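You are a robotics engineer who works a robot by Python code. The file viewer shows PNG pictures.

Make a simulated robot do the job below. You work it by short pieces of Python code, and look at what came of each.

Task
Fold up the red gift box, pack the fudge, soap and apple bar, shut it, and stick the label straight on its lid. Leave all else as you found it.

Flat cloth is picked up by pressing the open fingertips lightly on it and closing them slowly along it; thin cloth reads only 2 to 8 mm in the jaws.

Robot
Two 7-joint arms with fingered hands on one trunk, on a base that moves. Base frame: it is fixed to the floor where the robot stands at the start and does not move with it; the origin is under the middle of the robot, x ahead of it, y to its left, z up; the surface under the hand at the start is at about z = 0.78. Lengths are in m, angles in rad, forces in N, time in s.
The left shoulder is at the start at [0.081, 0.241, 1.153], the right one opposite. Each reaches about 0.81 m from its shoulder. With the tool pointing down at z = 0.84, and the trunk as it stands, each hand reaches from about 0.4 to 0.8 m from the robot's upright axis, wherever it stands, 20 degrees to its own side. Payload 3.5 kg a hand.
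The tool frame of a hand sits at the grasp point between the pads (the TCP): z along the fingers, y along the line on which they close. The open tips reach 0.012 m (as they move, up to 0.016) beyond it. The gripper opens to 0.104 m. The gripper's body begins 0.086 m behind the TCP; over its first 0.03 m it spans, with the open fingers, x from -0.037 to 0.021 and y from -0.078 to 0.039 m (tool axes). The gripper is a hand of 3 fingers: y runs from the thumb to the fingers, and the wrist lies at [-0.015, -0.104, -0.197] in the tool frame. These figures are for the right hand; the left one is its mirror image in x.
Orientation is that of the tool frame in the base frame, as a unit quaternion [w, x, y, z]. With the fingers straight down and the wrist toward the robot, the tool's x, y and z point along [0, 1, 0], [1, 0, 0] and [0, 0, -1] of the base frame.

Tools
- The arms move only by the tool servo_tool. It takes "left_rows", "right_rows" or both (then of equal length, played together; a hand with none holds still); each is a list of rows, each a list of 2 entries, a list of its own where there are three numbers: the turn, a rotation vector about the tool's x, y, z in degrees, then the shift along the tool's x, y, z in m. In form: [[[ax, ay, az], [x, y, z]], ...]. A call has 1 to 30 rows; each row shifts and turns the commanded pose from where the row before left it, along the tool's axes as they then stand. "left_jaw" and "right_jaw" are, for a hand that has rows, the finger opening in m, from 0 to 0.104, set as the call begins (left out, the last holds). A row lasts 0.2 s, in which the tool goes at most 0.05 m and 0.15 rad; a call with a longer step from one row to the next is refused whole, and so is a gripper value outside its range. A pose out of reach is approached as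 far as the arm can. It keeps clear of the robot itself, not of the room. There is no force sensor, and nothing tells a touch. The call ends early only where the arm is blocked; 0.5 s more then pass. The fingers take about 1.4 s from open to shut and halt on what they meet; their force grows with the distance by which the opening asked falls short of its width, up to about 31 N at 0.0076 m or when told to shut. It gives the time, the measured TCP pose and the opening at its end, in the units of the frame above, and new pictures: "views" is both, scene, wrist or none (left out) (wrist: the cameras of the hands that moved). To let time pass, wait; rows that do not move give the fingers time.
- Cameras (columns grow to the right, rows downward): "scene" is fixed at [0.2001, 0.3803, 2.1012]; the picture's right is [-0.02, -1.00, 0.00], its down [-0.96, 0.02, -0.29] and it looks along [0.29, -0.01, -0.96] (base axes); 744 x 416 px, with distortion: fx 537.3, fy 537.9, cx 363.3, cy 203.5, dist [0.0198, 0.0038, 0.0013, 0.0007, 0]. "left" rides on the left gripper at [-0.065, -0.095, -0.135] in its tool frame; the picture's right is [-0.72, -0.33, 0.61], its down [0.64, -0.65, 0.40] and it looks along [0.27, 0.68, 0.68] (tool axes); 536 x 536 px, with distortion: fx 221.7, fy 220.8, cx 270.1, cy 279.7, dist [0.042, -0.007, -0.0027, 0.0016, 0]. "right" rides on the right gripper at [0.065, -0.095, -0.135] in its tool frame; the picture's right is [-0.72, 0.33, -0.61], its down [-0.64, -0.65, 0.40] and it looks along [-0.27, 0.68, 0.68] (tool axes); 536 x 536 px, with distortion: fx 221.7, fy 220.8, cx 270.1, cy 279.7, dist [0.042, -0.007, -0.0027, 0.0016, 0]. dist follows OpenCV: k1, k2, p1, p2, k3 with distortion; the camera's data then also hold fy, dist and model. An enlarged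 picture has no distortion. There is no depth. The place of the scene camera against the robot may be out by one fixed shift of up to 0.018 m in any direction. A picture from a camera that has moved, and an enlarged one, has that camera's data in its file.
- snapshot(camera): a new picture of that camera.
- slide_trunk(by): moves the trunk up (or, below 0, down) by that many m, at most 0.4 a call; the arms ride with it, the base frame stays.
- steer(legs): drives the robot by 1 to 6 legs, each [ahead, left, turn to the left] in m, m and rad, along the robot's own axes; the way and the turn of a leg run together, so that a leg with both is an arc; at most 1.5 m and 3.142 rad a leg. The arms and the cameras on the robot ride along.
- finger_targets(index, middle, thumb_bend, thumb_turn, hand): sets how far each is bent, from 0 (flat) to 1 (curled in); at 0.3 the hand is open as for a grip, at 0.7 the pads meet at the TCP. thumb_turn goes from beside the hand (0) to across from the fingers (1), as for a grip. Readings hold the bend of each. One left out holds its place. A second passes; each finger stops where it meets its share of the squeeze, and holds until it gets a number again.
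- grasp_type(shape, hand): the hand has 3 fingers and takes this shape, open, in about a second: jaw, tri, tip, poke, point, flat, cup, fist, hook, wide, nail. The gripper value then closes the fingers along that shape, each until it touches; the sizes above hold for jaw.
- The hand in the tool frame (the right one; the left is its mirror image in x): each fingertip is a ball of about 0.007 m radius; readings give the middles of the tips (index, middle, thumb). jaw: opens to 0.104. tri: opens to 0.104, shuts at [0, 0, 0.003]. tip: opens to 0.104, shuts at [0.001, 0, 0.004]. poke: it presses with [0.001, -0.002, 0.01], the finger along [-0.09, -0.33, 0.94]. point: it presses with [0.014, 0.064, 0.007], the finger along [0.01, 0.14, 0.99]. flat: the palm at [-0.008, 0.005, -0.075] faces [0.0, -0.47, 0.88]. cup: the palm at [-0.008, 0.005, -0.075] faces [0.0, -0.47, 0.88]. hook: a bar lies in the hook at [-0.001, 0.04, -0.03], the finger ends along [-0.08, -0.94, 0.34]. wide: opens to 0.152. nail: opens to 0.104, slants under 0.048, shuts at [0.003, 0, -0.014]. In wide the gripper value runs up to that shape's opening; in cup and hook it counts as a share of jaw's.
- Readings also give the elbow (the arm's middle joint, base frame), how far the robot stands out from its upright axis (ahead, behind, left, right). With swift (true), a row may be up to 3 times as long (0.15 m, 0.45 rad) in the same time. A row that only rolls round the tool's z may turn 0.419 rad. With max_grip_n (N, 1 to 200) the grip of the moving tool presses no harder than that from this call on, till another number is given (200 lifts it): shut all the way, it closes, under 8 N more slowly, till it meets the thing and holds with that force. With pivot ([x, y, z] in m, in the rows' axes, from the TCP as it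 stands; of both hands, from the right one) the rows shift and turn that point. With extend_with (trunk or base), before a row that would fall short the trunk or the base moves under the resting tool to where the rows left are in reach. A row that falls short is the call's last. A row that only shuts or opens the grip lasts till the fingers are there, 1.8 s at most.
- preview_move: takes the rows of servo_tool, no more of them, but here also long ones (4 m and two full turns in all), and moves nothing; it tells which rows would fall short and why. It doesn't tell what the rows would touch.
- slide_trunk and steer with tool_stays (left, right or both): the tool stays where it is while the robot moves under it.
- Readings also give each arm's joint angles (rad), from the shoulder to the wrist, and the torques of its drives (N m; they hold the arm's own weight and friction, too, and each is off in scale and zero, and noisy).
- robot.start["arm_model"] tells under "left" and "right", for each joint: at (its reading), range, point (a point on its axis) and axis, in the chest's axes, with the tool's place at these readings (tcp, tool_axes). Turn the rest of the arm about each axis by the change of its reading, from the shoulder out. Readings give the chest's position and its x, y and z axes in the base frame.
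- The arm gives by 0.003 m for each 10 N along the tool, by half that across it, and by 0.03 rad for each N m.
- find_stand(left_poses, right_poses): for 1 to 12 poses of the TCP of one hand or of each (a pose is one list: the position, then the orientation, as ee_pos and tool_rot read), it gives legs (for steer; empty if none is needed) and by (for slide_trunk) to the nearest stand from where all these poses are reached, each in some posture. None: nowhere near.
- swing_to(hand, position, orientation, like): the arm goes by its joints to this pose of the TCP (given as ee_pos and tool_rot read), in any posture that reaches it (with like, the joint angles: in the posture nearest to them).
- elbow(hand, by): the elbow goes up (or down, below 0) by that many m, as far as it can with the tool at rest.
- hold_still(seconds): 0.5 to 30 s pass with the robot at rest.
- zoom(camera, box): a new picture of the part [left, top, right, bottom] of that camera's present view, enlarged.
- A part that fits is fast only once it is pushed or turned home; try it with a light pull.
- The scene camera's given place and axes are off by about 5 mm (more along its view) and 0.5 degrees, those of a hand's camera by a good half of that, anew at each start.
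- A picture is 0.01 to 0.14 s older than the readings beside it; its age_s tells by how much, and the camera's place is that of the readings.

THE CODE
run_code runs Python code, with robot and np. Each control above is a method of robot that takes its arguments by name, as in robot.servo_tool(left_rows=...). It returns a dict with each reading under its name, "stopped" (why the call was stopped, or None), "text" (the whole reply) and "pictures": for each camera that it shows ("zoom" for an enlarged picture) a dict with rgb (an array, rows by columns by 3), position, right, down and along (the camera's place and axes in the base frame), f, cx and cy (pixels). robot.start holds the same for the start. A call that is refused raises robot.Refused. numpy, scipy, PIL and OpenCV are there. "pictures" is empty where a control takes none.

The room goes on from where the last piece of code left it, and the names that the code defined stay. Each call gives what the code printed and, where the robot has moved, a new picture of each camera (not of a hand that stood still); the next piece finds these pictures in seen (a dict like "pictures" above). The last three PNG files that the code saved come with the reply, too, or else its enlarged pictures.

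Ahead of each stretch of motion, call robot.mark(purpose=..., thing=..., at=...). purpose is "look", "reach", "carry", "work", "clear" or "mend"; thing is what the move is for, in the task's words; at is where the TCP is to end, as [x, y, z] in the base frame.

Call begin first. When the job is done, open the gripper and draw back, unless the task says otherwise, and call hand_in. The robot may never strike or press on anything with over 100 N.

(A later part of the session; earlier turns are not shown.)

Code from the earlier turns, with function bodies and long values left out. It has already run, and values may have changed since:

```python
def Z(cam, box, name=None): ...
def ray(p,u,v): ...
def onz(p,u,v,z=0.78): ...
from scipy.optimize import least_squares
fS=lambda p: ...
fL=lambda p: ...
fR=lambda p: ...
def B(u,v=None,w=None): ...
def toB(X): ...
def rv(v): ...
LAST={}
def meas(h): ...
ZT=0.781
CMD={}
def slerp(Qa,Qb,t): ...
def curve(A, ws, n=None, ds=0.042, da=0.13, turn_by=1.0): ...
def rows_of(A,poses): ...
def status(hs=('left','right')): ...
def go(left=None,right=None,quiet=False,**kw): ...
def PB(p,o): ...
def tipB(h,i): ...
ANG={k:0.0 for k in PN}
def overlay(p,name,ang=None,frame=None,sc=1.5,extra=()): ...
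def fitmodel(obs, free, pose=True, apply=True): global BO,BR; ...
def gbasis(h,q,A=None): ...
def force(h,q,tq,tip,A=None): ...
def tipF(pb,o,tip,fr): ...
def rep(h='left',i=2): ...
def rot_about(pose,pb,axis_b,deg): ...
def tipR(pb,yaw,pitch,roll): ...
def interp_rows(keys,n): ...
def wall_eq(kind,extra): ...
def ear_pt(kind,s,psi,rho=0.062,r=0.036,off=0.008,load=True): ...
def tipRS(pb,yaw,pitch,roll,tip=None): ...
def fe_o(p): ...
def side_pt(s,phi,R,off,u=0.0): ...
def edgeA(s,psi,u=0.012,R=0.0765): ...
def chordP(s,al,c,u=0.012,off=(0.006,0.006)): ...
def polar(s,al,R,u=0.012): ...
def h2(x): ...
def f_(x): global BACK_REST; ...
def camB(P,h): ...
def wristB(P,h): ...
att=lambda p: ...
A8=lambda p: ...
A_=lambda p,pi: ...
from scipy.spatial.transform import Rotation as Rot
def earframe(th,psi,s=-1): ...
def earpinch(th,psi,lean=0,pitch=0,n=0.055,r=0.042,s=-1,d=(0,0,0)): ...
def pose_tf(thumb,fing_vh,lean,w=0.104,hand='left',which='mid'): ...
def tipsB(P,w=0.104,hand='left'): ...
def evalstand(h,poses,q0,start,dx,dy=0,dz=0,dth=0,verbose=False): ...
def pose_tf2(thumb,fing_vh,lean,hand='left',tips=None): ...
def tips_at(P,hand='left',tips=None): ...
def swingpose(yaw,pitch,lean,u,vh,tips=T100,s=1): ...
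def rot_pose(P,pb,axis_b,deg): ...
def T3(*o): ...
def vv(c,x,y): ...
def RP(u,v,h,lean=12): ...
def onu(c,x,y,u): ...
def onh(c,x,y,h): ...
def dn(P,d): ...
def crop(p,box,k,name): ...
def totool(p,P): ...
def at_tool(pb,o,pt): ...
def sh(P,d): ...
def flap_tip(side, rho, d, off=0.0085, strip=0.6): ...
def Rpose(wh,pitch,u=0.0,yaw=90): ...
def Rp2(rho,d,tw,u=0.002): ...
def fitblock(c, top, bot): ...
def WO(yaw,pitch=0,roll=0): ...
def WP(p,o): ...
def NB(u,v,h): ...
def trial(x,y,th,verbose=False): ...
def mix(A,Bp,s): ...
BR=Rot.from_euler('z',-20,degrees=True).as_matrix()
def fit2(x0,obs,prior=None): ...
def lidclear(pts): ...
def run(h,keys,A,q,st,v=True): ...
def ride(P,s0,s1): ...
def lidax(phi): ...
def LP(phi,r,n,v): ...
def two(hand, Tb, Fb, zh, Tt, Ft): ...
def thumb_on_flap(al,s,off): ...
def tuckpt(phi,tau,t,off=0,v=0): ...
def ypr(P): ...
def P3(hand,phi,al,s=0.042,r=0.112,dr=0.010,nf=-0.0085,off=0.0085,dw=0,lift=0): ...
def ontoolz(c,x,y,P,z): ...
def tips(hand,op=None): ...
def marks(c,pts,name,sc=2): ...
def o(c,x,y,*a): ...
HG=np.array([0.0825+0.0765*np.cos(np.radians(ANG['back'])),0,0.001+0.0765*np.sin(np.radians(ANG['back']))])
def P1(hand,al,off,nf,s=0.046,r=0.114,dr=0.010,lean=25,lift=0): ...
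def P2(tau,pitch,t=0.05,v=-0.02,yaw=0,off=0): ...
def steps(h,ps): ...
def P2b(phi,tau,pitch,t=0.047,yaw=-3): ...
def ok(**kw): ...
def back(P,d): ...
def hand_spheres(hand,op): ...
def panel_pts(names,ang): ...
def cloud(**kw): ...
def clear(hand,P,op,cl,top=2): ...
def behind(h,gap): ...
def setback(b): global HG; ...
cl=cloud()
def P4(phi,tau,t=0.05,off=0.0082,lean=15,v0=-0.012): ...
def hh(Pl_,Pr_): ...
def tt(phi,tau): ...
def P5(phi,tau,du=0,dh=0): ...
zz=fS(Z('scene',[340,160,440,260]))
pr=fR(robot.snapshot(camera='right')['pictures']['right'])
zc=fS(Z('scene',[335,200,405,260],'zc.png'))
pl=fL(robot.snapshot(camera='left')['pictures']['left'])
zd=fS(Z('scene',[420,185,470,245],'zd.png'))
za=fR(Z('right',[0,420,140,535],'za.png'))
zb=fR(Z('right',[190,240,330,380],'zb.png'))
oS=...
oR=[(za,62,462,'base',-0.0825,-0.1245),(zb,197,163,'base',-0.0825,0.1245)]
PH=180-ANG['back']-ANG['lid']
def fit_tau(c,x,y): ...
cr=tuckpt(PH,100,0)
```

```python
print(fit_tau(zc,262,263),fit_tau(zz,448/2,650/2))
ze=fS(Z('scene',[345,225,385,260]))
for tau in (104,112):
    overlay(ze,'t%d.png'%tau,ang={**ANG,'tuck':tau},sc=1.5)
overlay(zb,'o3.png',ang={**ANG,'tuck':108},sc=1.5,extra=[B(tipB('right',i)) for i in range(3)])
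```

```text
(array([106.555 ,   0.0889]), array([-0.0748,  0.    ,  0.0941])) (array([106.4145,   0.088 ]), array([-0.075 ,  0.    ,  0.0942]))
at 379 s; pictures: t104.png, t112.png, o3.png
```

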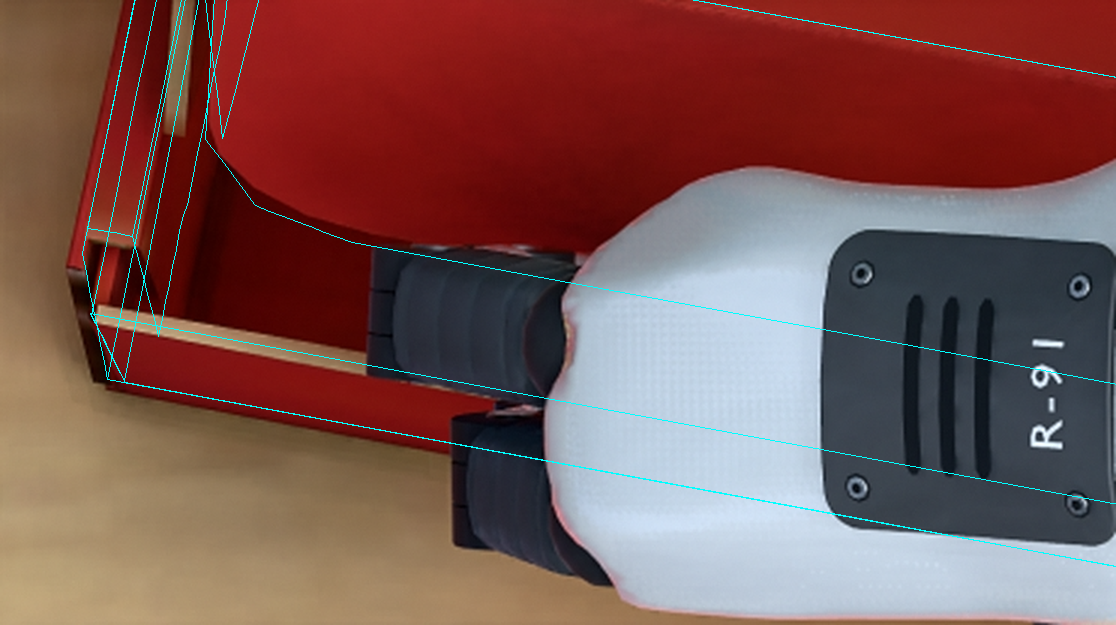

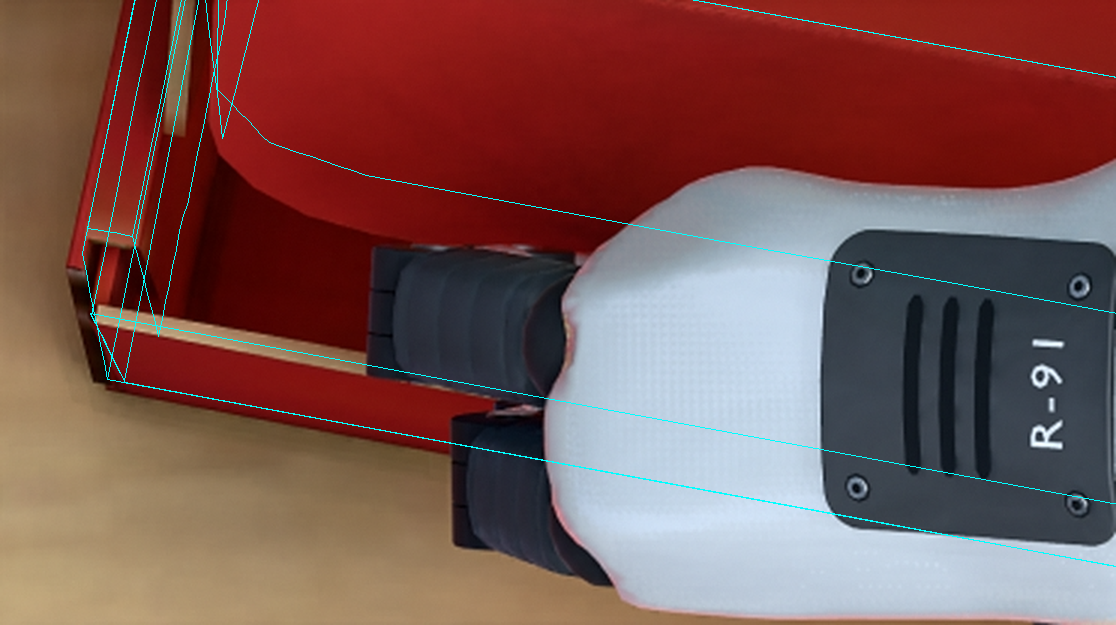

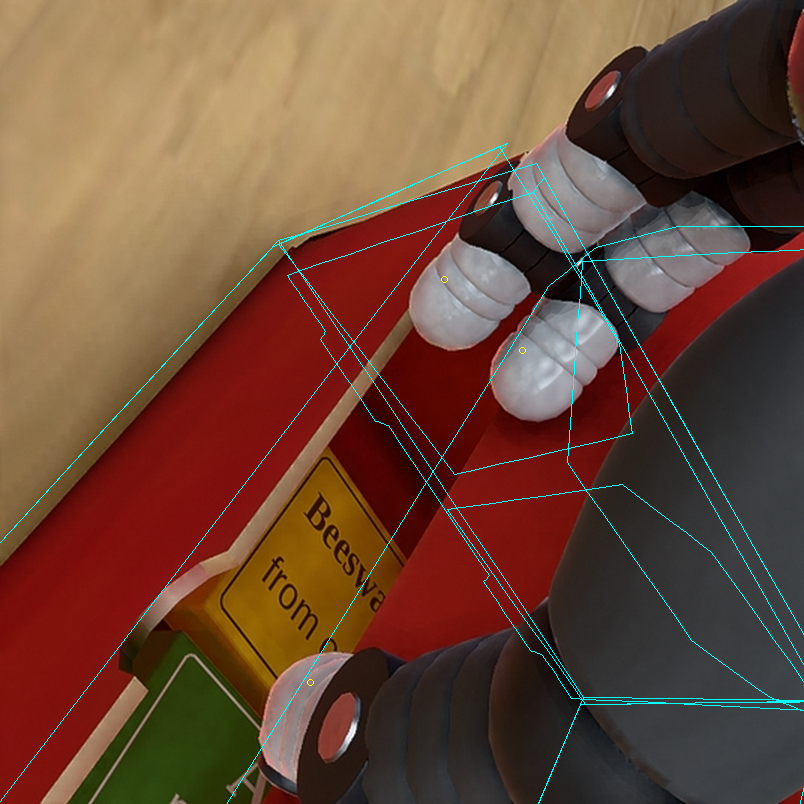

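```python
QL=CMD['left'][1]; IL=np.array(LAST['left_fingertips'][0])
def LI(pb): return (B(pb)-QL@IL,QL)
RP=0.122
pts=[np.array([0.089,0.079,0.076]),np.array([0.085,0.080,0.0895]),LP(PH,0.04,-0.0122,0.081),LP(PH,0.082,-0.0125,0.082),LP(PH,0.115,-0.012,0.083),LP(PH-1,RP,-0.0085,0.083)]
pts+=[LP(a,RP,-0.007,0.083) for a in (28.5,25.5,22.5,20.5)]
pl_=[LI(p) for p in pts]
assert ok(left=pl_)
robot.mark(purpose='work',thing='red gift box lid',at=list(map(float,pl_[-1][0])))
go(left=pl_)
status(('right',))
for h in ('left','right',): print(h,[tipB(h,i).round(4) for i in range(3)])
A2={**ANG,'tuck':103,'lid':180-ANG['back']-21.5}
zz=fS(Z('scene',[340,160,440,260])); overlay(zz,'o1.png',ang=A2,sc=2)
pr=fR(robot.snapshot(camera='right')['pictures']['right']); overlay(pr,'o3.png',ang=A2,sc=2)
```

```text
left B [-0.0376  0.1141  0.1365] err [0.0052 0.0002 0.0123] rot 2.3 grip 0.0529 jaw q [0.932, 0.864, -0.819, 2.014, 1.436, -1.016, 0.028] tq [-0.7, 3.74, -3.87, 1.9, 0.62, -3.67, -0.26]
right B [-0.0896  0.0231  0.1104] err [-0.0025  0.0032  0.0017] rot 0.2 grip 0.0508 jaw q [1.316, 0.501, -1.33, 2.009, 1.258, -1.084, -0.454] tq [12.47, -0.05, 6.19, 1.75, -0.3, 0.55, -0.08]
left [array([-0.0246,  0.0815,  0.1404]), array([-0.0105,  0.0908,  0.1364]), array([-0.0557,  0.1407,  0.1276])]
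right [array([-0.0987,  0.0543,  0.1044]), array([-0.0837,  0.0576,  0.1088]), array([-0.0837, -0.0096,  0.1082])]
at 381 s; pictures: scene, left, o1.png, o3.png
```

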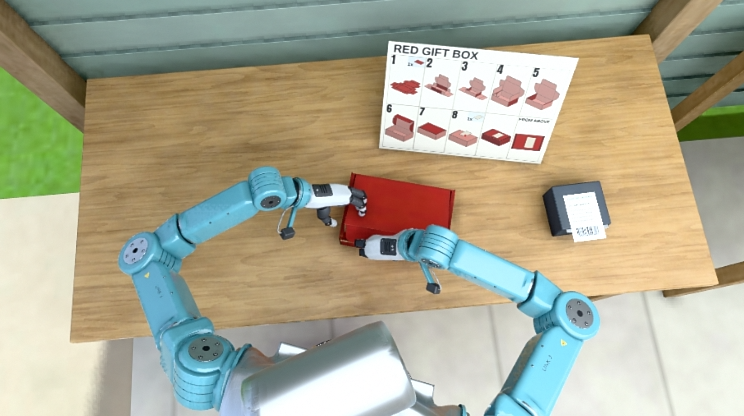

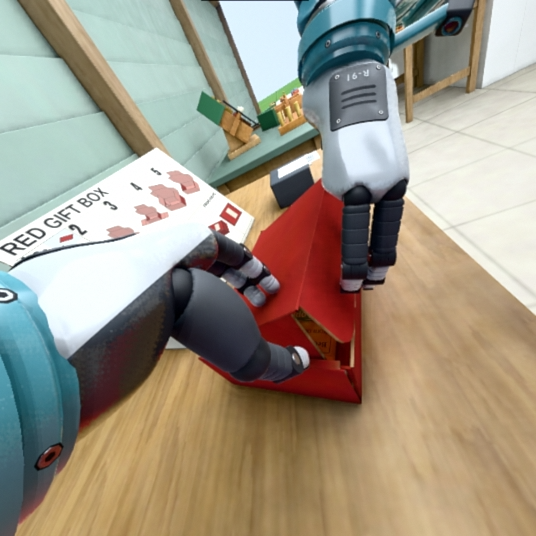

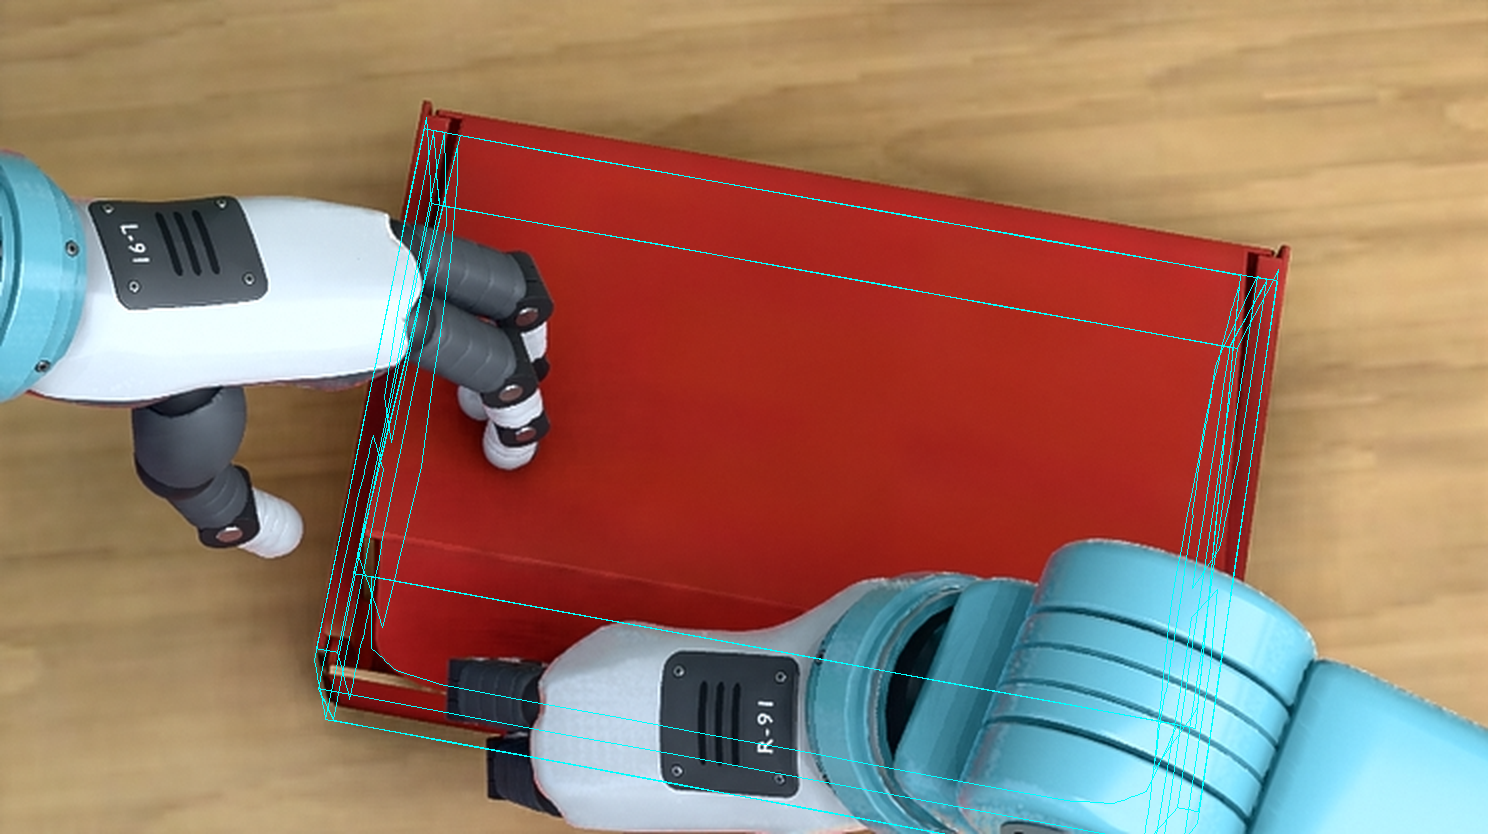

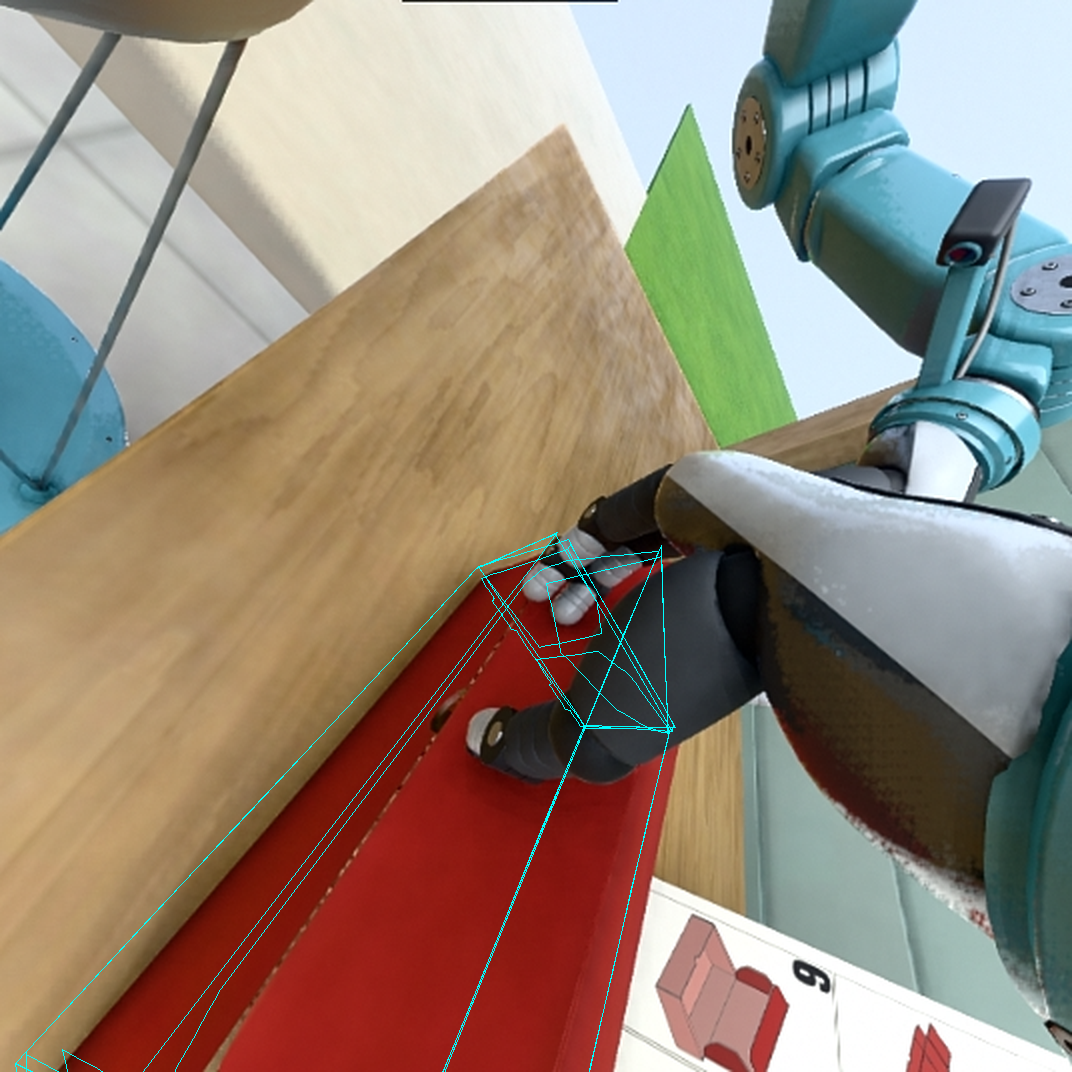

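```python
za=fR(Z('right',[70,400,210,535],'za.png'))
zl=fL(Z('left',[280,270,400,410],'zl.png'))
zc=fS(Z('scene',[335,200,405,260],'zc.png'))
```

```text
at 381 s; pictures: za.png, zl.png, zc.png
```

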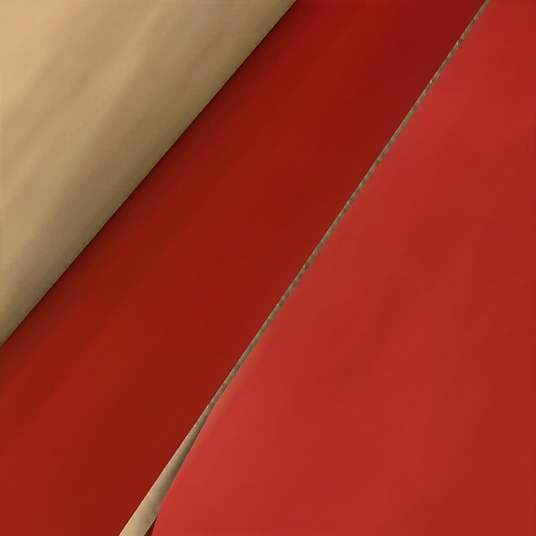

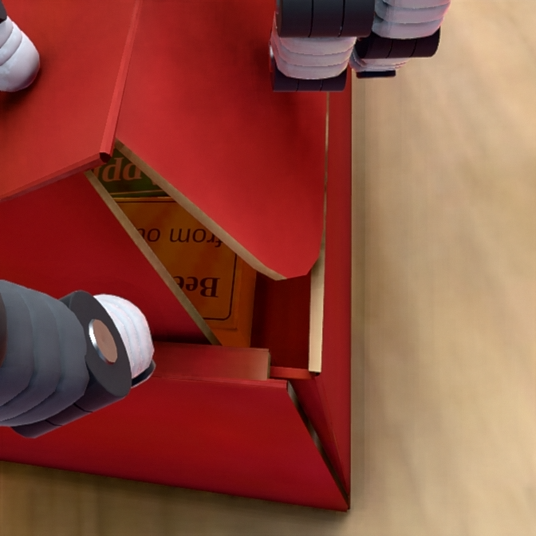

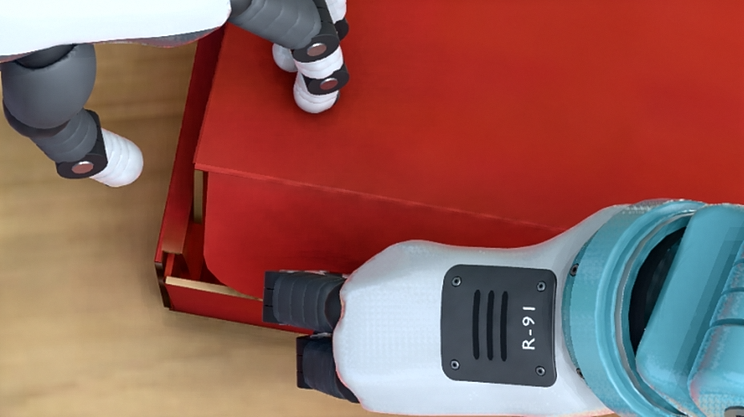

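```python
def mv(P,d): return (P[0]+np.array(d,float)@BR.T,P[1])
L0=CMD['left'];R0=CMD['right']
pl_=[mv(L0,(0.002,0,0.005)),mv(L0,(0.0035,0,0.009)),mv(L0,(0.0035,0,0.009)),mv(L0,(0.0035,0,0.009))]
pr_=[mv(R0,(0.001,0,0)),mv(R0,(0.003,0,-0.001)),mv(R0,(0.006,0,-0.002)),mv(R0,(0.009,0,-0.003))]
assert ok(left=pl_,right=pr_)
robot.mark(purpose='mend',thing='red gift box lid tuck flap',at=list(map(float,pr_[-1][0])))
go(left=pl_,right=pr_)
for h in ('left','right',): print(h,[tipB(h,i).round(4) for i in range(3)])
za=fR(Z('right',[70,400,210,535],'za.png'))
zl=fL(Z('left',[280,270,400,410],'zl.png'))
zc=fS(Z('scene',[335,200,405,260],'zc.png'))
```

```text
left B [-0.0417  0.1158  0.1346] err [-0.0023  0.0019  0.0014] rot 0.3 grip 0.0463 jaw q [0.955, 0.852, -0.831, 2.005, 1.44, -1.054, 0.038] tq [8.57, 2.85, 3.33, 1.73, 0.52, -0.29, -0.03]
right B [-0.0821  0.022   0.107 ] err [-0.004   0.0021  0.0013] rot 0.3 grip 0.0493 jaw q [1.314, 0.494, -1.33, 1.977, 1.267, -1.077, -0.48] tq [12.85, 0.33, 7.16, 0.91, -0.75, 0.89, -0.1]
left [array([-0.0319,  0.0903,  0.1367]), array([-0.0183,  0.096 ,  0.1318]), array([-0.0596,  0.1429,  0.1268])]
right [array([-0.0913,  0.0531,  0.1011]), array([-0.0746,  0.0552,  0.1047]), array([-0.0772, -0.0098,  0.1056])]
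at 383 s; pictures: scene, right, left, za.png, zl.png, zc.png
```

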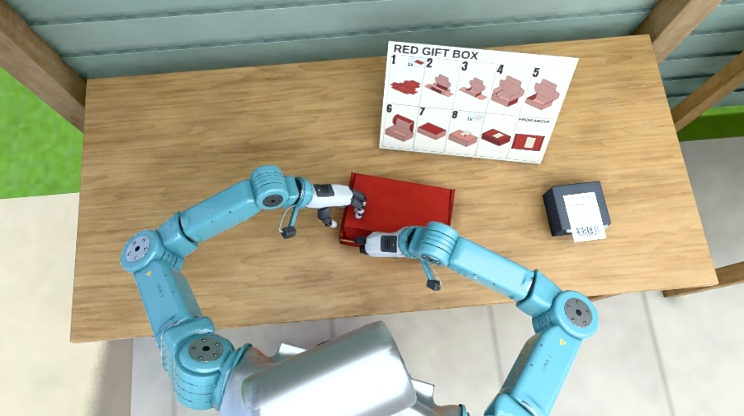

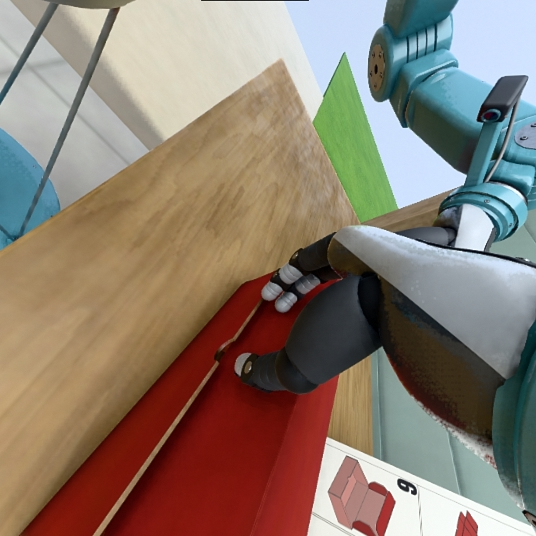

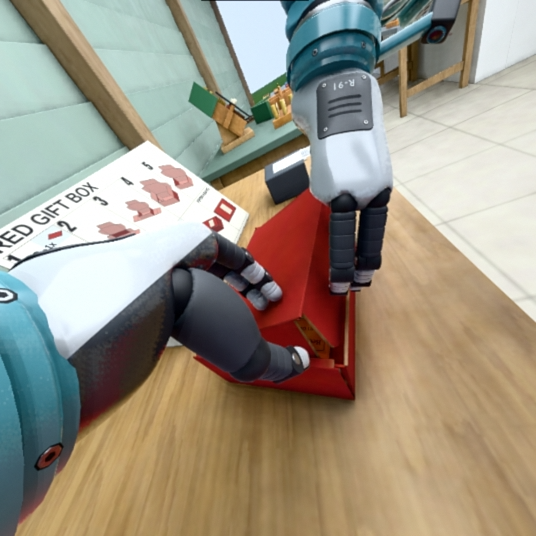

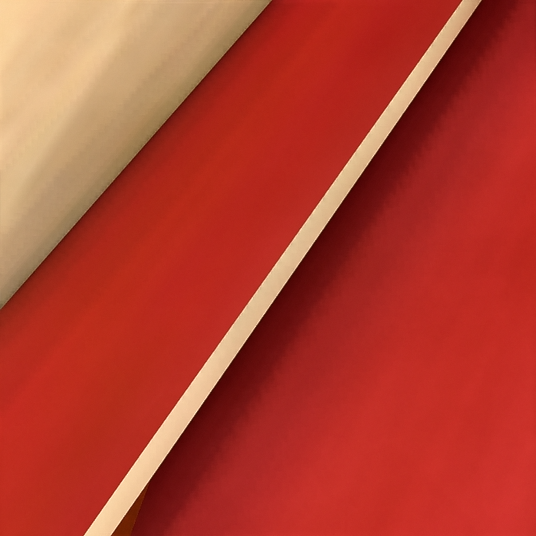

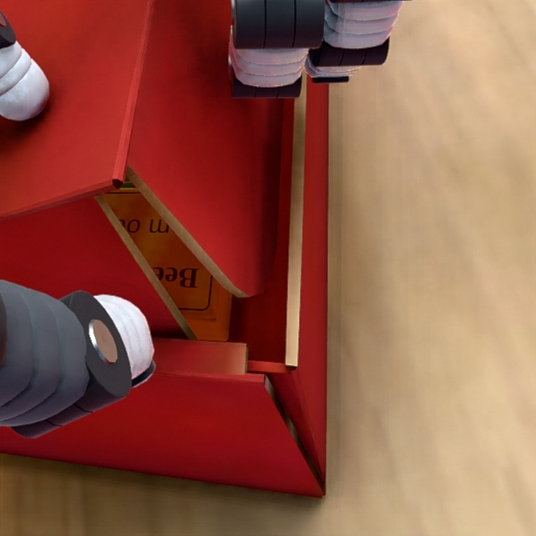

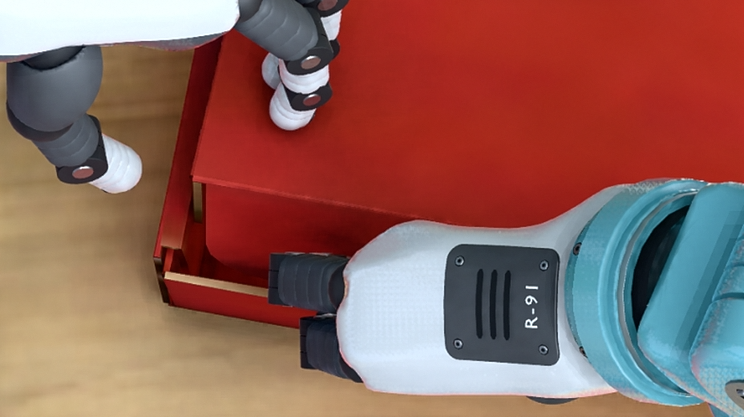

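```python
zz=fS(Z('scene',[340,160,440,260],'zz.png'))
zd=fS(Z('scene',[420,175,470,235],'zd.png'))
ze=fS(Z('scene',[330,165,380,215],'ze.png'))
```

```text
at 383 s; pictures: zz.png, zd.png, ze.png
```

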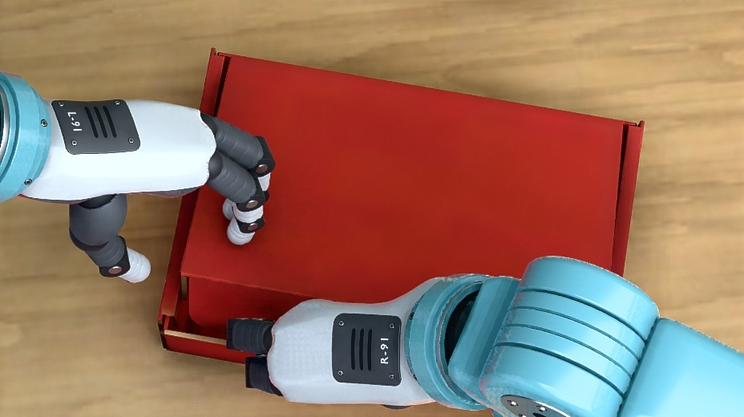

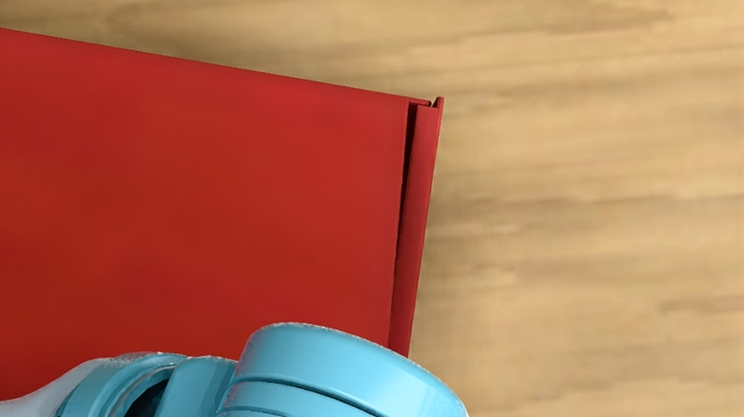

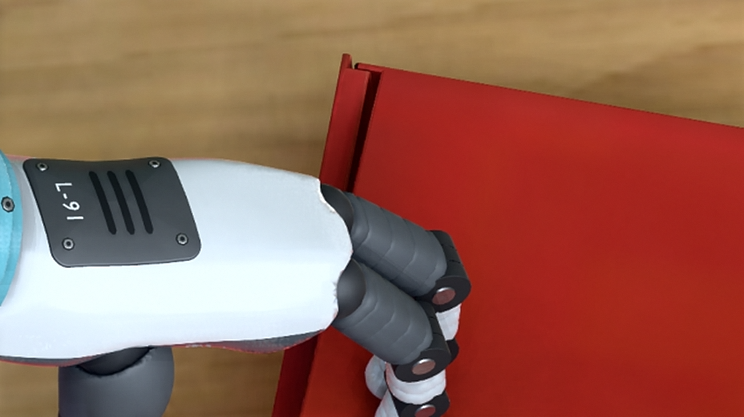

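```python
oS=[(ze,346,55,'sideL',0.0825,0.2043),(zd,441,98,'sideR',0.0825,-0.2043),(zc,156,260,'sideL',-0.0825,0.2043),(zc,165,304,'base',-0.0825,0.1255),(zc,166,274,'front',-0.1595,0.123),(zc,192,178,'lid',0.3187,0.115),(zd,409,100,'lid',0.159,-0.115),(ze,381,69,'lid',0.159,0.115)]
fitmodel(oS,['front','lid','back'],apply=True)
setback(ANG['back']); PH=180-ANG['back']-ANG['lid']; print(PH,HG)
T=tipB('left',0); d=T-HG; RP=np.sqrt(d[0]**2+d[2]**2-0.0082**2); phc=np.degrees(np.arctan2(d[2],-d[0])-np.arctan2(0.0082,RP)); print(T,RP,phc)
L0=CMD['left'];R0=CMD['right']
base0=LP(phc,RP,-0.0082,0)
pl_=[mv(L0,LP(a,RP,-0.0082,0)-base0+np.array([0,0,-e])) for a,e in zip(np.linspace(phc,0,8)[1:],np.linspace(0.0005,0.002,7))]
pr_=[mv(R0,d) for d in [(-0.003,0,-0.002),(-0.010,0,-0.001),(-0.020,-0.003,0.004),(-0.028,-0.012,0.014),(-0.032,-0.028,0.026),(-0.032,-0.048,0.038),(-0.030,-0.065,0.046)]]
print([toB(p[0]).round(4) for p in pl_])
assert ok(left=pl_,right=pr_)
robot.mark(purpose='work',thing='red gift box lid',at=list(map(float,pl_[-1][0])))
go(left=pl_,right=pr_)
for h in ('left',): print(h,[tipB(h,i).round(4) for i in range(3)])
zl=fL(Z('left',[240,230,400,410],'zl.png'))
zz=fS(Z('scene',[340,160,440,260],'zz.png'))
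```

```text
shift [ 0.0068 -0.0003] turn 0.44 {'front': 86.1, 'lid': 67.7, 'back': 90.9} res mm [1.  1.3 1.6 1.2 1.  0.  1.1 0.7]
BO [0.5352 0.2854 0.781 ] heading -11.83
21.439621235992277 [0.0813 0.     0.0775]
[-0.038   0.0909  0.1367] 0.1329083380758395 22.86010900538339
[array([-0.0485,  0.1146,  0.1258]), array([-0.0512,  0.1146,  0.1185]), array([-0.0536,  0.1146,  0.1111]), array([-0.0556,  0.1146,  0.1035]), array([-0.0571,  0.1146,  0.0958]), array([-0.0582,  0.1146,  0.088 ]), array([-0.0589,  0.1146,  0.0802])]
left B [-0.0589  0.1149  0.0871] err [0.     0.0004 0.0069] rot 1.4 grip 0.0491 jaw q [0.833, 0.864, -0.859, 2.004, 1.375, -0.941, -0.03] tq [3.06, 4.89, 0.16, 0.01, -0.56, -1.6, 0.05]
right B [-0.1154 -0.0415  0.1509] err [-0.0006  0.0027 -0.0008] rot 0.2 grip 0.0506 jaw q [1.349, 0.731, -1.229, 2.194, 1.414, -1.129, -0.494] tq [10.54, 0.76, 5.69, 1.8, 0.07, 0.5, 0.07]
left [array([-0.0469,  0.0843,  0.089 ]), array([-0.0325,  0.092 ,  0.086 ]), array([-0.0764,  0.142 ,  0.0786])]
at 385 s; pictures: scene, right, left, zl.png, zz.png
```

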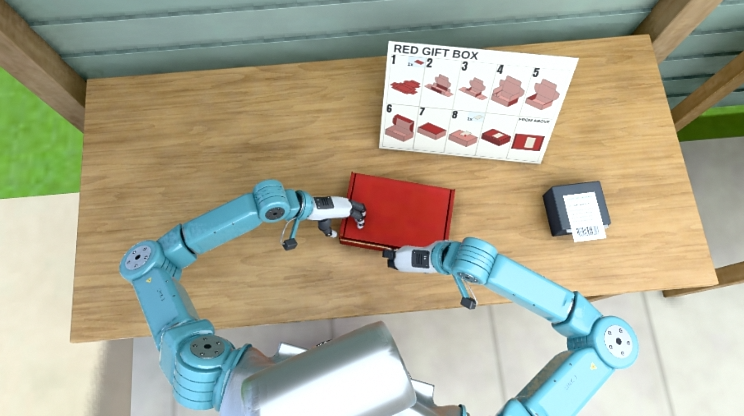

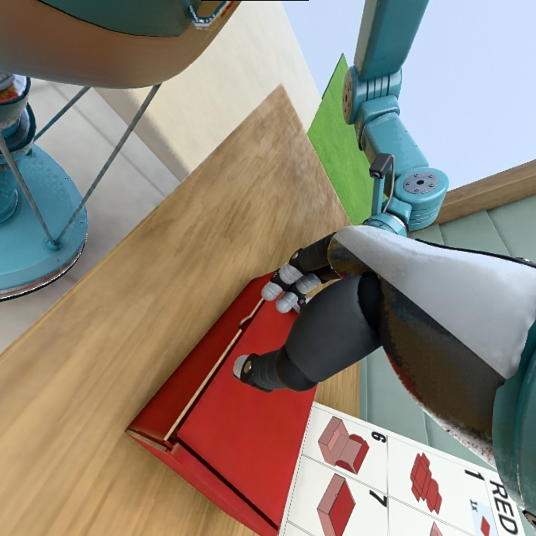

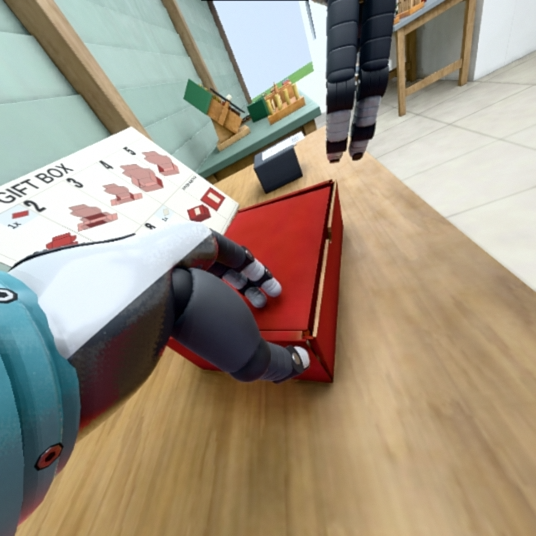

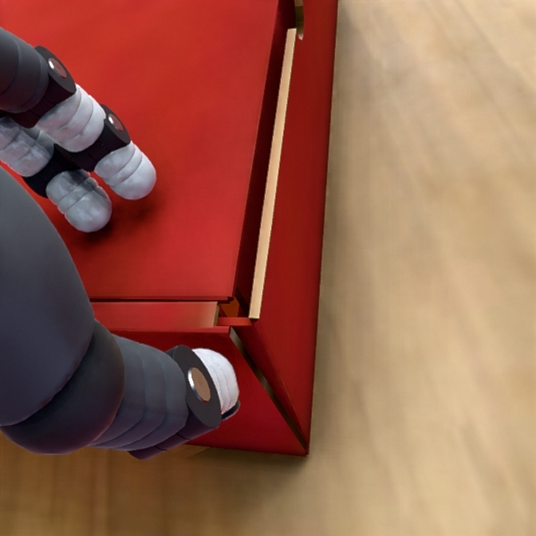

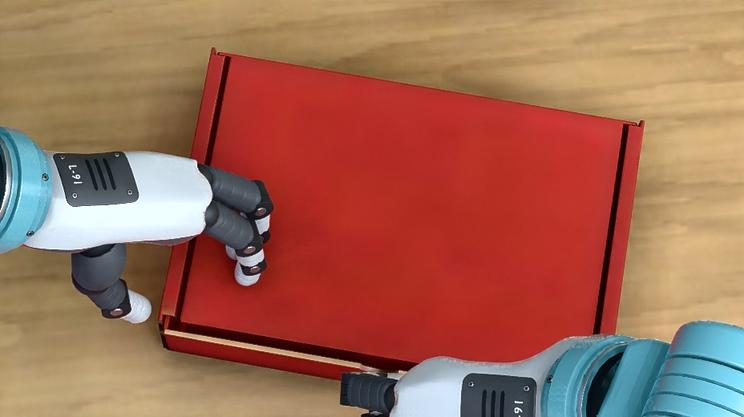

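```python
za=fR(Z('right',[115,370,235,490],'za.png'))
zlab=fS(Z('scene',[530,170,625,250],'zlab.png'))
zl2=fL(Z('left',[240,120,330,200],'zl2.png'))
```

```text
at 385 s; pictures: za.png, zlab.png, zl2.png
```

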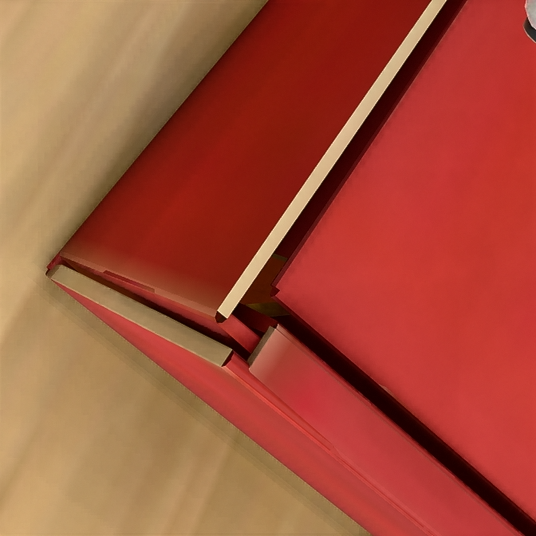

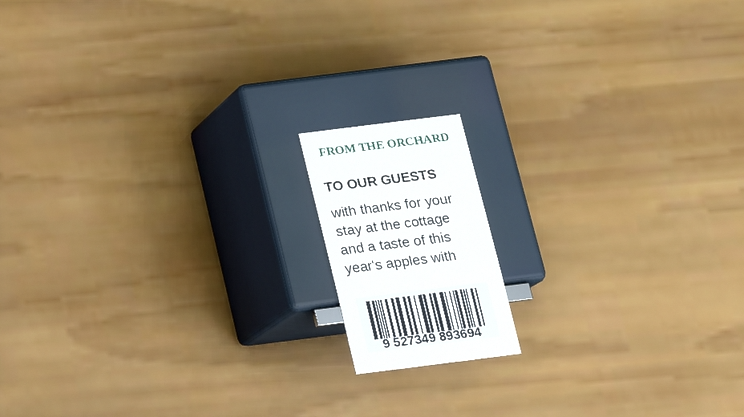

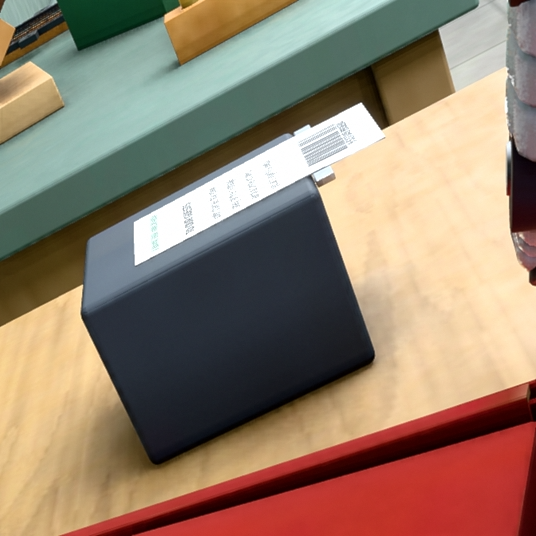

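```python
def tri(*obs):
    A=np.zeros((3,3));b=np.zeros(3);rs=[]
    for c,x,y in obs:
        o,d=ray(c,x,y);M=np.eye(3)-np.outer(d,d);A+=M;b+=M@o;rs.append((o,M))
    X=np.linalg.solve(A,b);return X,[round(float(np.linalg.norm(M@(X-o))*1000),1) for o,M in rs]
prs={'lBL':((299,133),(135,264)),'lBR':((459,114),(134,222)),'lFR':((521,353),(361,102)),'lFL':((356,374),(385,137)),'dTBL':((241,85),(82,313)),'dTFL':((290,309),(313,180)),'dBBL':((191,132),(155,464)),'dBFL':((240,344),(374,360)),'barL':((317,325),(335,175))}
LB={}
for k,(a,b) in prs.items():
    X,r=tri((zlab,*a),(zl2,*b));LB[k]=X;print(k,X.round(4),r)
for z in (0.875,0.88,0.885):
    c=[onz(zlab,*prs[k][0],z) for k in ('lBL','lBR','lFR','lFL')]
    print(z,[round(float(np.linalg.norm(c[i]-c[(i+1)%4])),4) for i in range(4)],np.mean(c,0).round(4),[np.degrees(np.arctan2(*(c[i]-c[j])[[1,0]])).round(1) for i,j in((0,3),(1,2),(0,1),(3,2))])
print(LAST['robot x, y, heading'])
```

```text
lBL [ 0.5695 -0.1145  0.8582] [1.4, 1.4]
lBR [ 0.5771 -0.1898  0.858 ] [1.8, 1.8]
lFR [ 0.4634 -0.2014  0.8573] [1.5, 1.5]
lFL [ 0.456  -0.126   0.8565] [1.5, 1.5]
dTBL [ 0.5943 -0.0918  0.8553] [1.3, 1.3]
dTFL [ 0.4862 -0.0988  0.8601] [1.7, 1.7]
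dBBL [ 0.594  -0.0914  0.7837] [1.4, 1.4]
dBFL [ 0.4876 -0.1023  0.783 ] [1.4, 1.4]
barL [ 0.479  -0.1119  0.8553] [1.1, 1.1]
0.875 [0.0745, 0.1124, 0.075, 0.1128] [ 0.5104 -0.1503  0.875 ] [np.float64(5.3), np.float64(5.5), np.float64(95.4), np.float64(95.7)]
0.88 [0.0741, 0.112, 0.0747, 0.1124] [ 0.5091 -0.1482  0.88  ] [np.float64(5.3), np.float64(5.5), np.float64(95.4), np.float64(95.7)]
0.885 [0.0738, 0.1115, 0.0744, 0.1119] [ 0.5078 -0.146   0.885 ] [np.float64(5.3), np.float64(5.5), np.float64(95.4), np.float64(95.7)]
[0.0458, 0.4354, -0.288]
at 385 s; pictures: none, as the robot has not moved
```

```python
AM=robot.start['arm_model']
print(LAST['chest axes'])
def chest_now(): return np.array(LAST['chest position']),np.array(LAST['chest axes']).T
def fk2(h,q,ch=None,full=False):
    m=AM[h];C,A=ch or chest_now()
    R=np.eye(3);t=np.zeros(3);pts=[]
    for i in range(7):
        a=np.array(m['axis'][i]);p=np.array(m['point'][i]);pts.append(C+A@(R@p+t))
        Ri=rv(a/np.linalg.norm(a)*(q[i]-m['at'][i]));t=t+R@(p-Ri@p);R=R@Ri
    P=C+A@(R@np.array(m['tcp'])+t);Q=A@R@np.array(m['tool_axes']).T
    return (P,Q,pts) if full else (P,Q)
P,Q=fk2('right',LAST['right_joint angles']);print(P-meas('right')[0],np.degrees(Rot.from_matrix(Q.T@meas('right')[1]).as_rotvec()))
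def ik2(h,T,q0,ch=None,w=0.003):
    rg=np.array(AM[h]['range']);q0=np.clip(q0,rg[:,0]+0.051,rg[:,1]-0.051)
    def f(q):
        P,Q=fk2(h,q,ch);return np.r_[(P-T[0])*10,Rot.from_matrix(Q.T@T[1]).as_rotvec()*2,(q-q0)*w]
    s=least_squares(f,q0,bounds=(rg[:,0]+0.05,rg[:,1]-0.05));return s.x,np.linalg.norm(s.fun[:6])
def labelR(head,gam):
    return rv([0,0,np.radians(head)])@rv([0,np.radians(gam),0])
def toolR(head,gam,beta,up=True):
    b=np.radians(beta);z=np.array([np.cos(b),np.sin(b),0]);y=np.array([0,0,1.0 if up else -1.0]);return labelR(head,gam)@np.array([np.cross(y,z),y,z]).T
LFc=(LB['lFL']+LB['lFR'])/2
q0=np.array(LAST['right_joint angles'])
for up in (True,False):
  for beta in (0,20,40):
    for gam in ((25,35) if up else (10,25)):
        G=(LFc+np.array([0.008,0,0]),toolR(5.5,gam,beta,up));Pp=(B(-0.05,0,0.08+0.104*np.sin(np.radians(gam))),toolR(-11.8,gam,beta,up))
        qa,ea=ik2('right',G,q0);qb,eb=ik2('right',Pp,qa)
        print(up,beta,gam,qa.round(2),round(ea,3),qb.round(2),round(eb,3))
```

```text
[[0.9446, -0.2822, -0.1676], [0.2863, 0.9582, 0.0], [0.1606, -0.048, 0.9859]]
[-0.0002  0.0002  0.0004] [ 0.0335  0.097  -0.0894]
True 0 25 [ 0.81  1.14 -1.38  1.08  1.01  1.06  0.39] 0.0 [ 0.61  0.35 -1.46  1.98  1.85  1.4  -1.63] 0.0
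True 0 35 [ 0.92  1.25 -1.46  1.24  0.99  0.84  0.41] 0.0 [ 0.84  0.35 -1.58  2.13  2.2   1.62 -1.73] 0.0
True 20 25 [ 0.86  0.68 -0.08  0.2   2.49 -1.55 -1.93] 0.029 [-0.2  -0.11 -0.41  2.05  2.16 -0.09 -2.24] 0.0
True 20 35 [ 0.63  0.73  0.04  0.64  2.35 -1.29 -1.66] 0.0 [ 0.01  0.17 -0.66  2.21  2.37  0.47 -2.21] 0.0
True 40 25 [ 0.9   0.67  0.13  0.2   2.18 -1.66 -1.71] 0.466 [-0.11 -0.09 -0.21  1.96  1.78 -0.5  -1.53] 0.0
True 40 35 [ 0.94  0.69  0.17  0.2   2.   -1.63 -1.6 ] 0.354 [ 0.17  0.45 -0.68  2.12  2.37  0.21 -1.68] 0.0
False 0 10 [ 2.03  1.29 -2.52  1.67  1.37 -0.14 -2.95] 0.162 [ 1.59  0.14 -1.96  2.09  0.54 -1.61 -1.11] 0.0
False 0 25 [ 2.13  1.21 -2.52  1.67  1.48 -0.49 -2.95] 0.232 [ 1.96  0.11 -2.02  2.06  1.08 -1.27 -1.13] 0.0
False 20 10 [ 1.68  1.24 -2.11  1.21 -0.41  0.71 -1.44] 0.0 [ 1.72  0.33 -2.11  2.23  0.38 -1.23 -1.25] 0.0
False 20 25 [ 2.09  1.22 -2.52  1.72  1.35 -0.41 -2.95] 0.842 [ 1.83  0.4  -1.95  2.19  0.89 -1.07 -1.48] 0.0
False 40 10 [ 1.53  0.9  -2.21  0.5  -0.07  1.35 -1.85] 0.0 [ 1.76  0.55 -2.17  2.22  0.28 -0.76 -1.53] 0.0
False 40 25 [ 2.01  1.23 -2.52  1.73  1.17 -0.26 -2.95] 1.44 [ 1.82  0.6  -1.99  2.17  0.99 -0.68 -1.95] 0.0
at 385 s; pictures: none, as the robot has not moved
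```

```python
sc=fS(robot.snapshot(camera='scene')['pictures']['scene'])
ze=fS(Z('scene',[470,260,720,320],'ze.png'))
for x,y in [(300,318),(500,301),(600,293),(700,285.5)]: print(onz(sc,x,y,ZT).round(4))
E1=onz(sc,300,318,ZT);E2=onz(sc,700,285.5,ZT)
en=np.cross(E2-E1,[0,0,1]);en/=np.linalg.norm(en); en*=np.sign(-en[0])  # outward
def tabclear(h,P,op):
    res=[]
    for nm,c,r_ in hand_spheres(h,op)+[('mid',np.array([-0.01,-0.085,-0.165]),0.04)]:
        X=P[0]+P[1]@c;o=(X-E1)@en;dz=X[2]-ZT
        d=(np.hypot(max(o,0),max(dz,0)) if (o>0 or dz>0) else max(o,dz))-r_
        res.append((round(float(d),4),nm))
    return sorted(res)[:2]
for gam in (12,15,18,22,25):
    G=(LFc+np.array([0.008,0,0]),toolR(5.5,gam,0));q,e=ik2('right',G,np.array([0.81,1.14,-1.38,1.08,1.01,1.06,0.39]))
    print(gam,tabclear('right',G,0.04),q.round(2),round(e,3),fk2('right',q,full=True)[2][3].round(3))
for beta in (0,10):
  for gam in (20,25):
    G=(LFc+np.array([0.008,0,0]),toolR(5.5,20,beta));Pp=(B(-0.05,0,0.08+0.104*np.sin(np.radians(gam))),toolR(-11.8,gam,beta))
    pre=(G[0]+[-0.05,-0.005,0.005],G[1]); up=(G[0]+[-0.04,0,0.06],G[1])
    print(beta,gam,robot.preview_move(right_rows=rows_of(CMD['right'],[pre,G,up,mv(Pp,(0,0,0.04)),Pp]))['text'][:500])
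```

```text
[0.3026 0.5253 0.781 ]
[0.33   0.0427 0.781 ]
[ 0.3433 -0.2001  0.781 ]
[ 0.3559 -0.4421  0.781 ]
12 [(0.0095, 'cam'), (0.0182, 'mid')] [ 0.77  0.93 -1.34  0.75  1.02  1.37  0.45] 0.0 [ 0.104 -0.07   0.993]
15 [(0.016, 'cam'), (0.0251, 'mid')] [ 0.77  0.99 -1.35  0.85  1.02  1.29  0.43] 0.0 [ 0.094 -0.079  1.004]
18 [(0.0231, 'cam'), (0.0323, 'mid')] [ 0.78  1.04 -1.36  0.93  1.02  1.22  0.41] 0.0 [ 0.086 -0.086  1.014]
22 [(0.0329, 'cam'), (0.0417, 't1')] [ 0.79  1.1  -1.37  1.02  1.02  1.13  0.4 ] 0.0 [ 0.077 -0.093  1.028]
25 [(0.0404, 'cam'), (0.043, 't1')] [ 0.81  1.14 -1.38  1.08  1.01  1.06  0.39] 0.0 [ 0.071 -0.098  1.037]
0 20 right hand would fall short: row 4, 5 (row 4: the arm would meet the robot's body; short by 0.135 m and 0.087 rad; another posture of the arm reaches the last pose; with extend_with the robot looks for a place from which the rows are in reach)
right fingertips at the last pose, as now bent (base frame): [[0.502, 0.301, 0.925], [0.498, 0.284, 0.925], [0.478, 0.3, 0.864]]
0 25 every row is in reach
right fingertips at the last pose, as now bent (base frame): [[0.504, 0.3, 0.932], [0.501, 0.283, 0.932], [0.475, 0.3, 0.874]]
10 20 right hand would fall short: row 4, 5 (row 4: the arm would meet the robot's body; short by 0.079 m and 0.052 rad; another posture of the arm reaches the last pose; with extend_with the robot looks for a place from which the rows are in reach)
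right fingertips at the last pose, as now bent (base frame): [[0.501, 0.301, 0.926], [0.5, 0.284, 0.925], [0.478, 0.3, 0.865]]
10 25 every row is in reach
right fingertips at the last pose, as now bent (base frame): [[0.503, 0.301, 0.933], [0.502, 0.284, 0.931], [0.475, 0.301, 0.874]]
at 385 s; pictures: scene, ze.png
```

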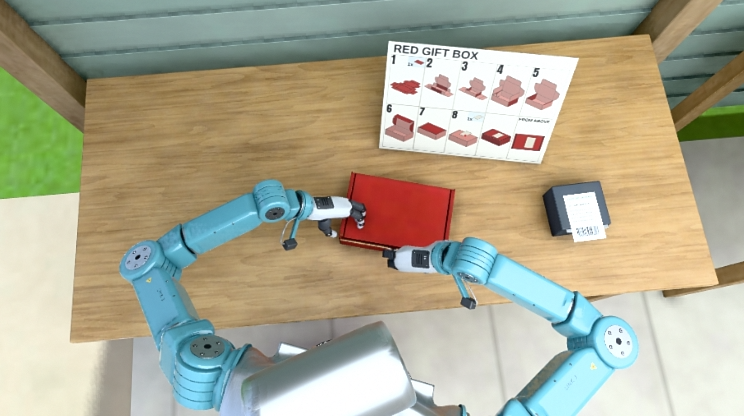

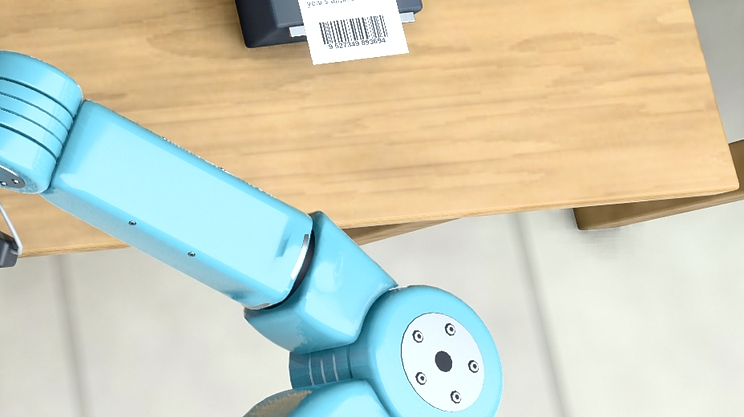

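```python
GAM,BETA=20,8
G=(LFc+np.array([0.008,0,0]),toolR(5.5,GAM,BETA))
pre=(G[0]+np.array([-0.045,-0.006,0.004]),G[1])
R0=CMD['right']
mid=(np.array([0.405,0.04,0.93]),slerp(R0[1],pre[1],0.55))
m2=(np.array([0.395,-0.13,0.885]),slerp(R0[1],pre[1],0.92))
pr_=curve(R0,[mid,m2,pre])
L0=CMD['left']
HOV=PB((0.02,0.125,0.15),(-85,0,-6))
pl_=[mv(L0,(0,0,0.008)),mv(L0,(0,0,0.02))]; pl_+=curve(pl_[-1],[HOV],n=6)
pl_+=[pl_[-1]]*(len(pr_)-len(pl_))
print(len(pr_),[tabclear('right',p,0.04)[0] for p in pr_])
cl=cloud(lid=89,tuck=90)
print([clear('right',p,0.045,cl,1) for p in pr_[:6]])
print(ok(left=pl_,right=pr_))
PinL=PB((0.045,0,0.09),(-90,0,0))
print(ik2('left',PinL,np.array(LAST['left_joint angles'])))
```

```text
Traceback (most recent call last):
  File "code280", line 9, in <module>
    HOV=PB((0.02,0.125,0.15),(-85,0,-6))
  File "code17", line 65, in PB
    def PB(p,o): return (B(p),ORI(*o))
                              ~~~^^^^
  File "code13", line 6, in ORI
    def ORI(yaw=0,pitch=0,roll=0): return BR@ORIb(yaw,pitch,roll)
                                             ~~~~^^^^^^^^^^^^^^^^
  File "code13", line 5, in ORIb
    return rv([0,0,np.radians(yaw)])@rv([np.radians(roll),0,0])@rv([0,-np.radians(pitch),0])@R0
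           ~~~~~~~~~~~~~~~~~~~~~~~~~~~~~~~~~~~~~~~~~~~~~~~~~~~~~~~~~~~~~~~~~~~~~~~~~~~~~~~~~^~~
ValueError: setting an array element with a sequence. The requested array has an inhomogeneous shape after 2 dimensions. The detected shape was (2, 3) + inhomogeneous part.
at 385 s; pictures: none, as the robot has not moved
```

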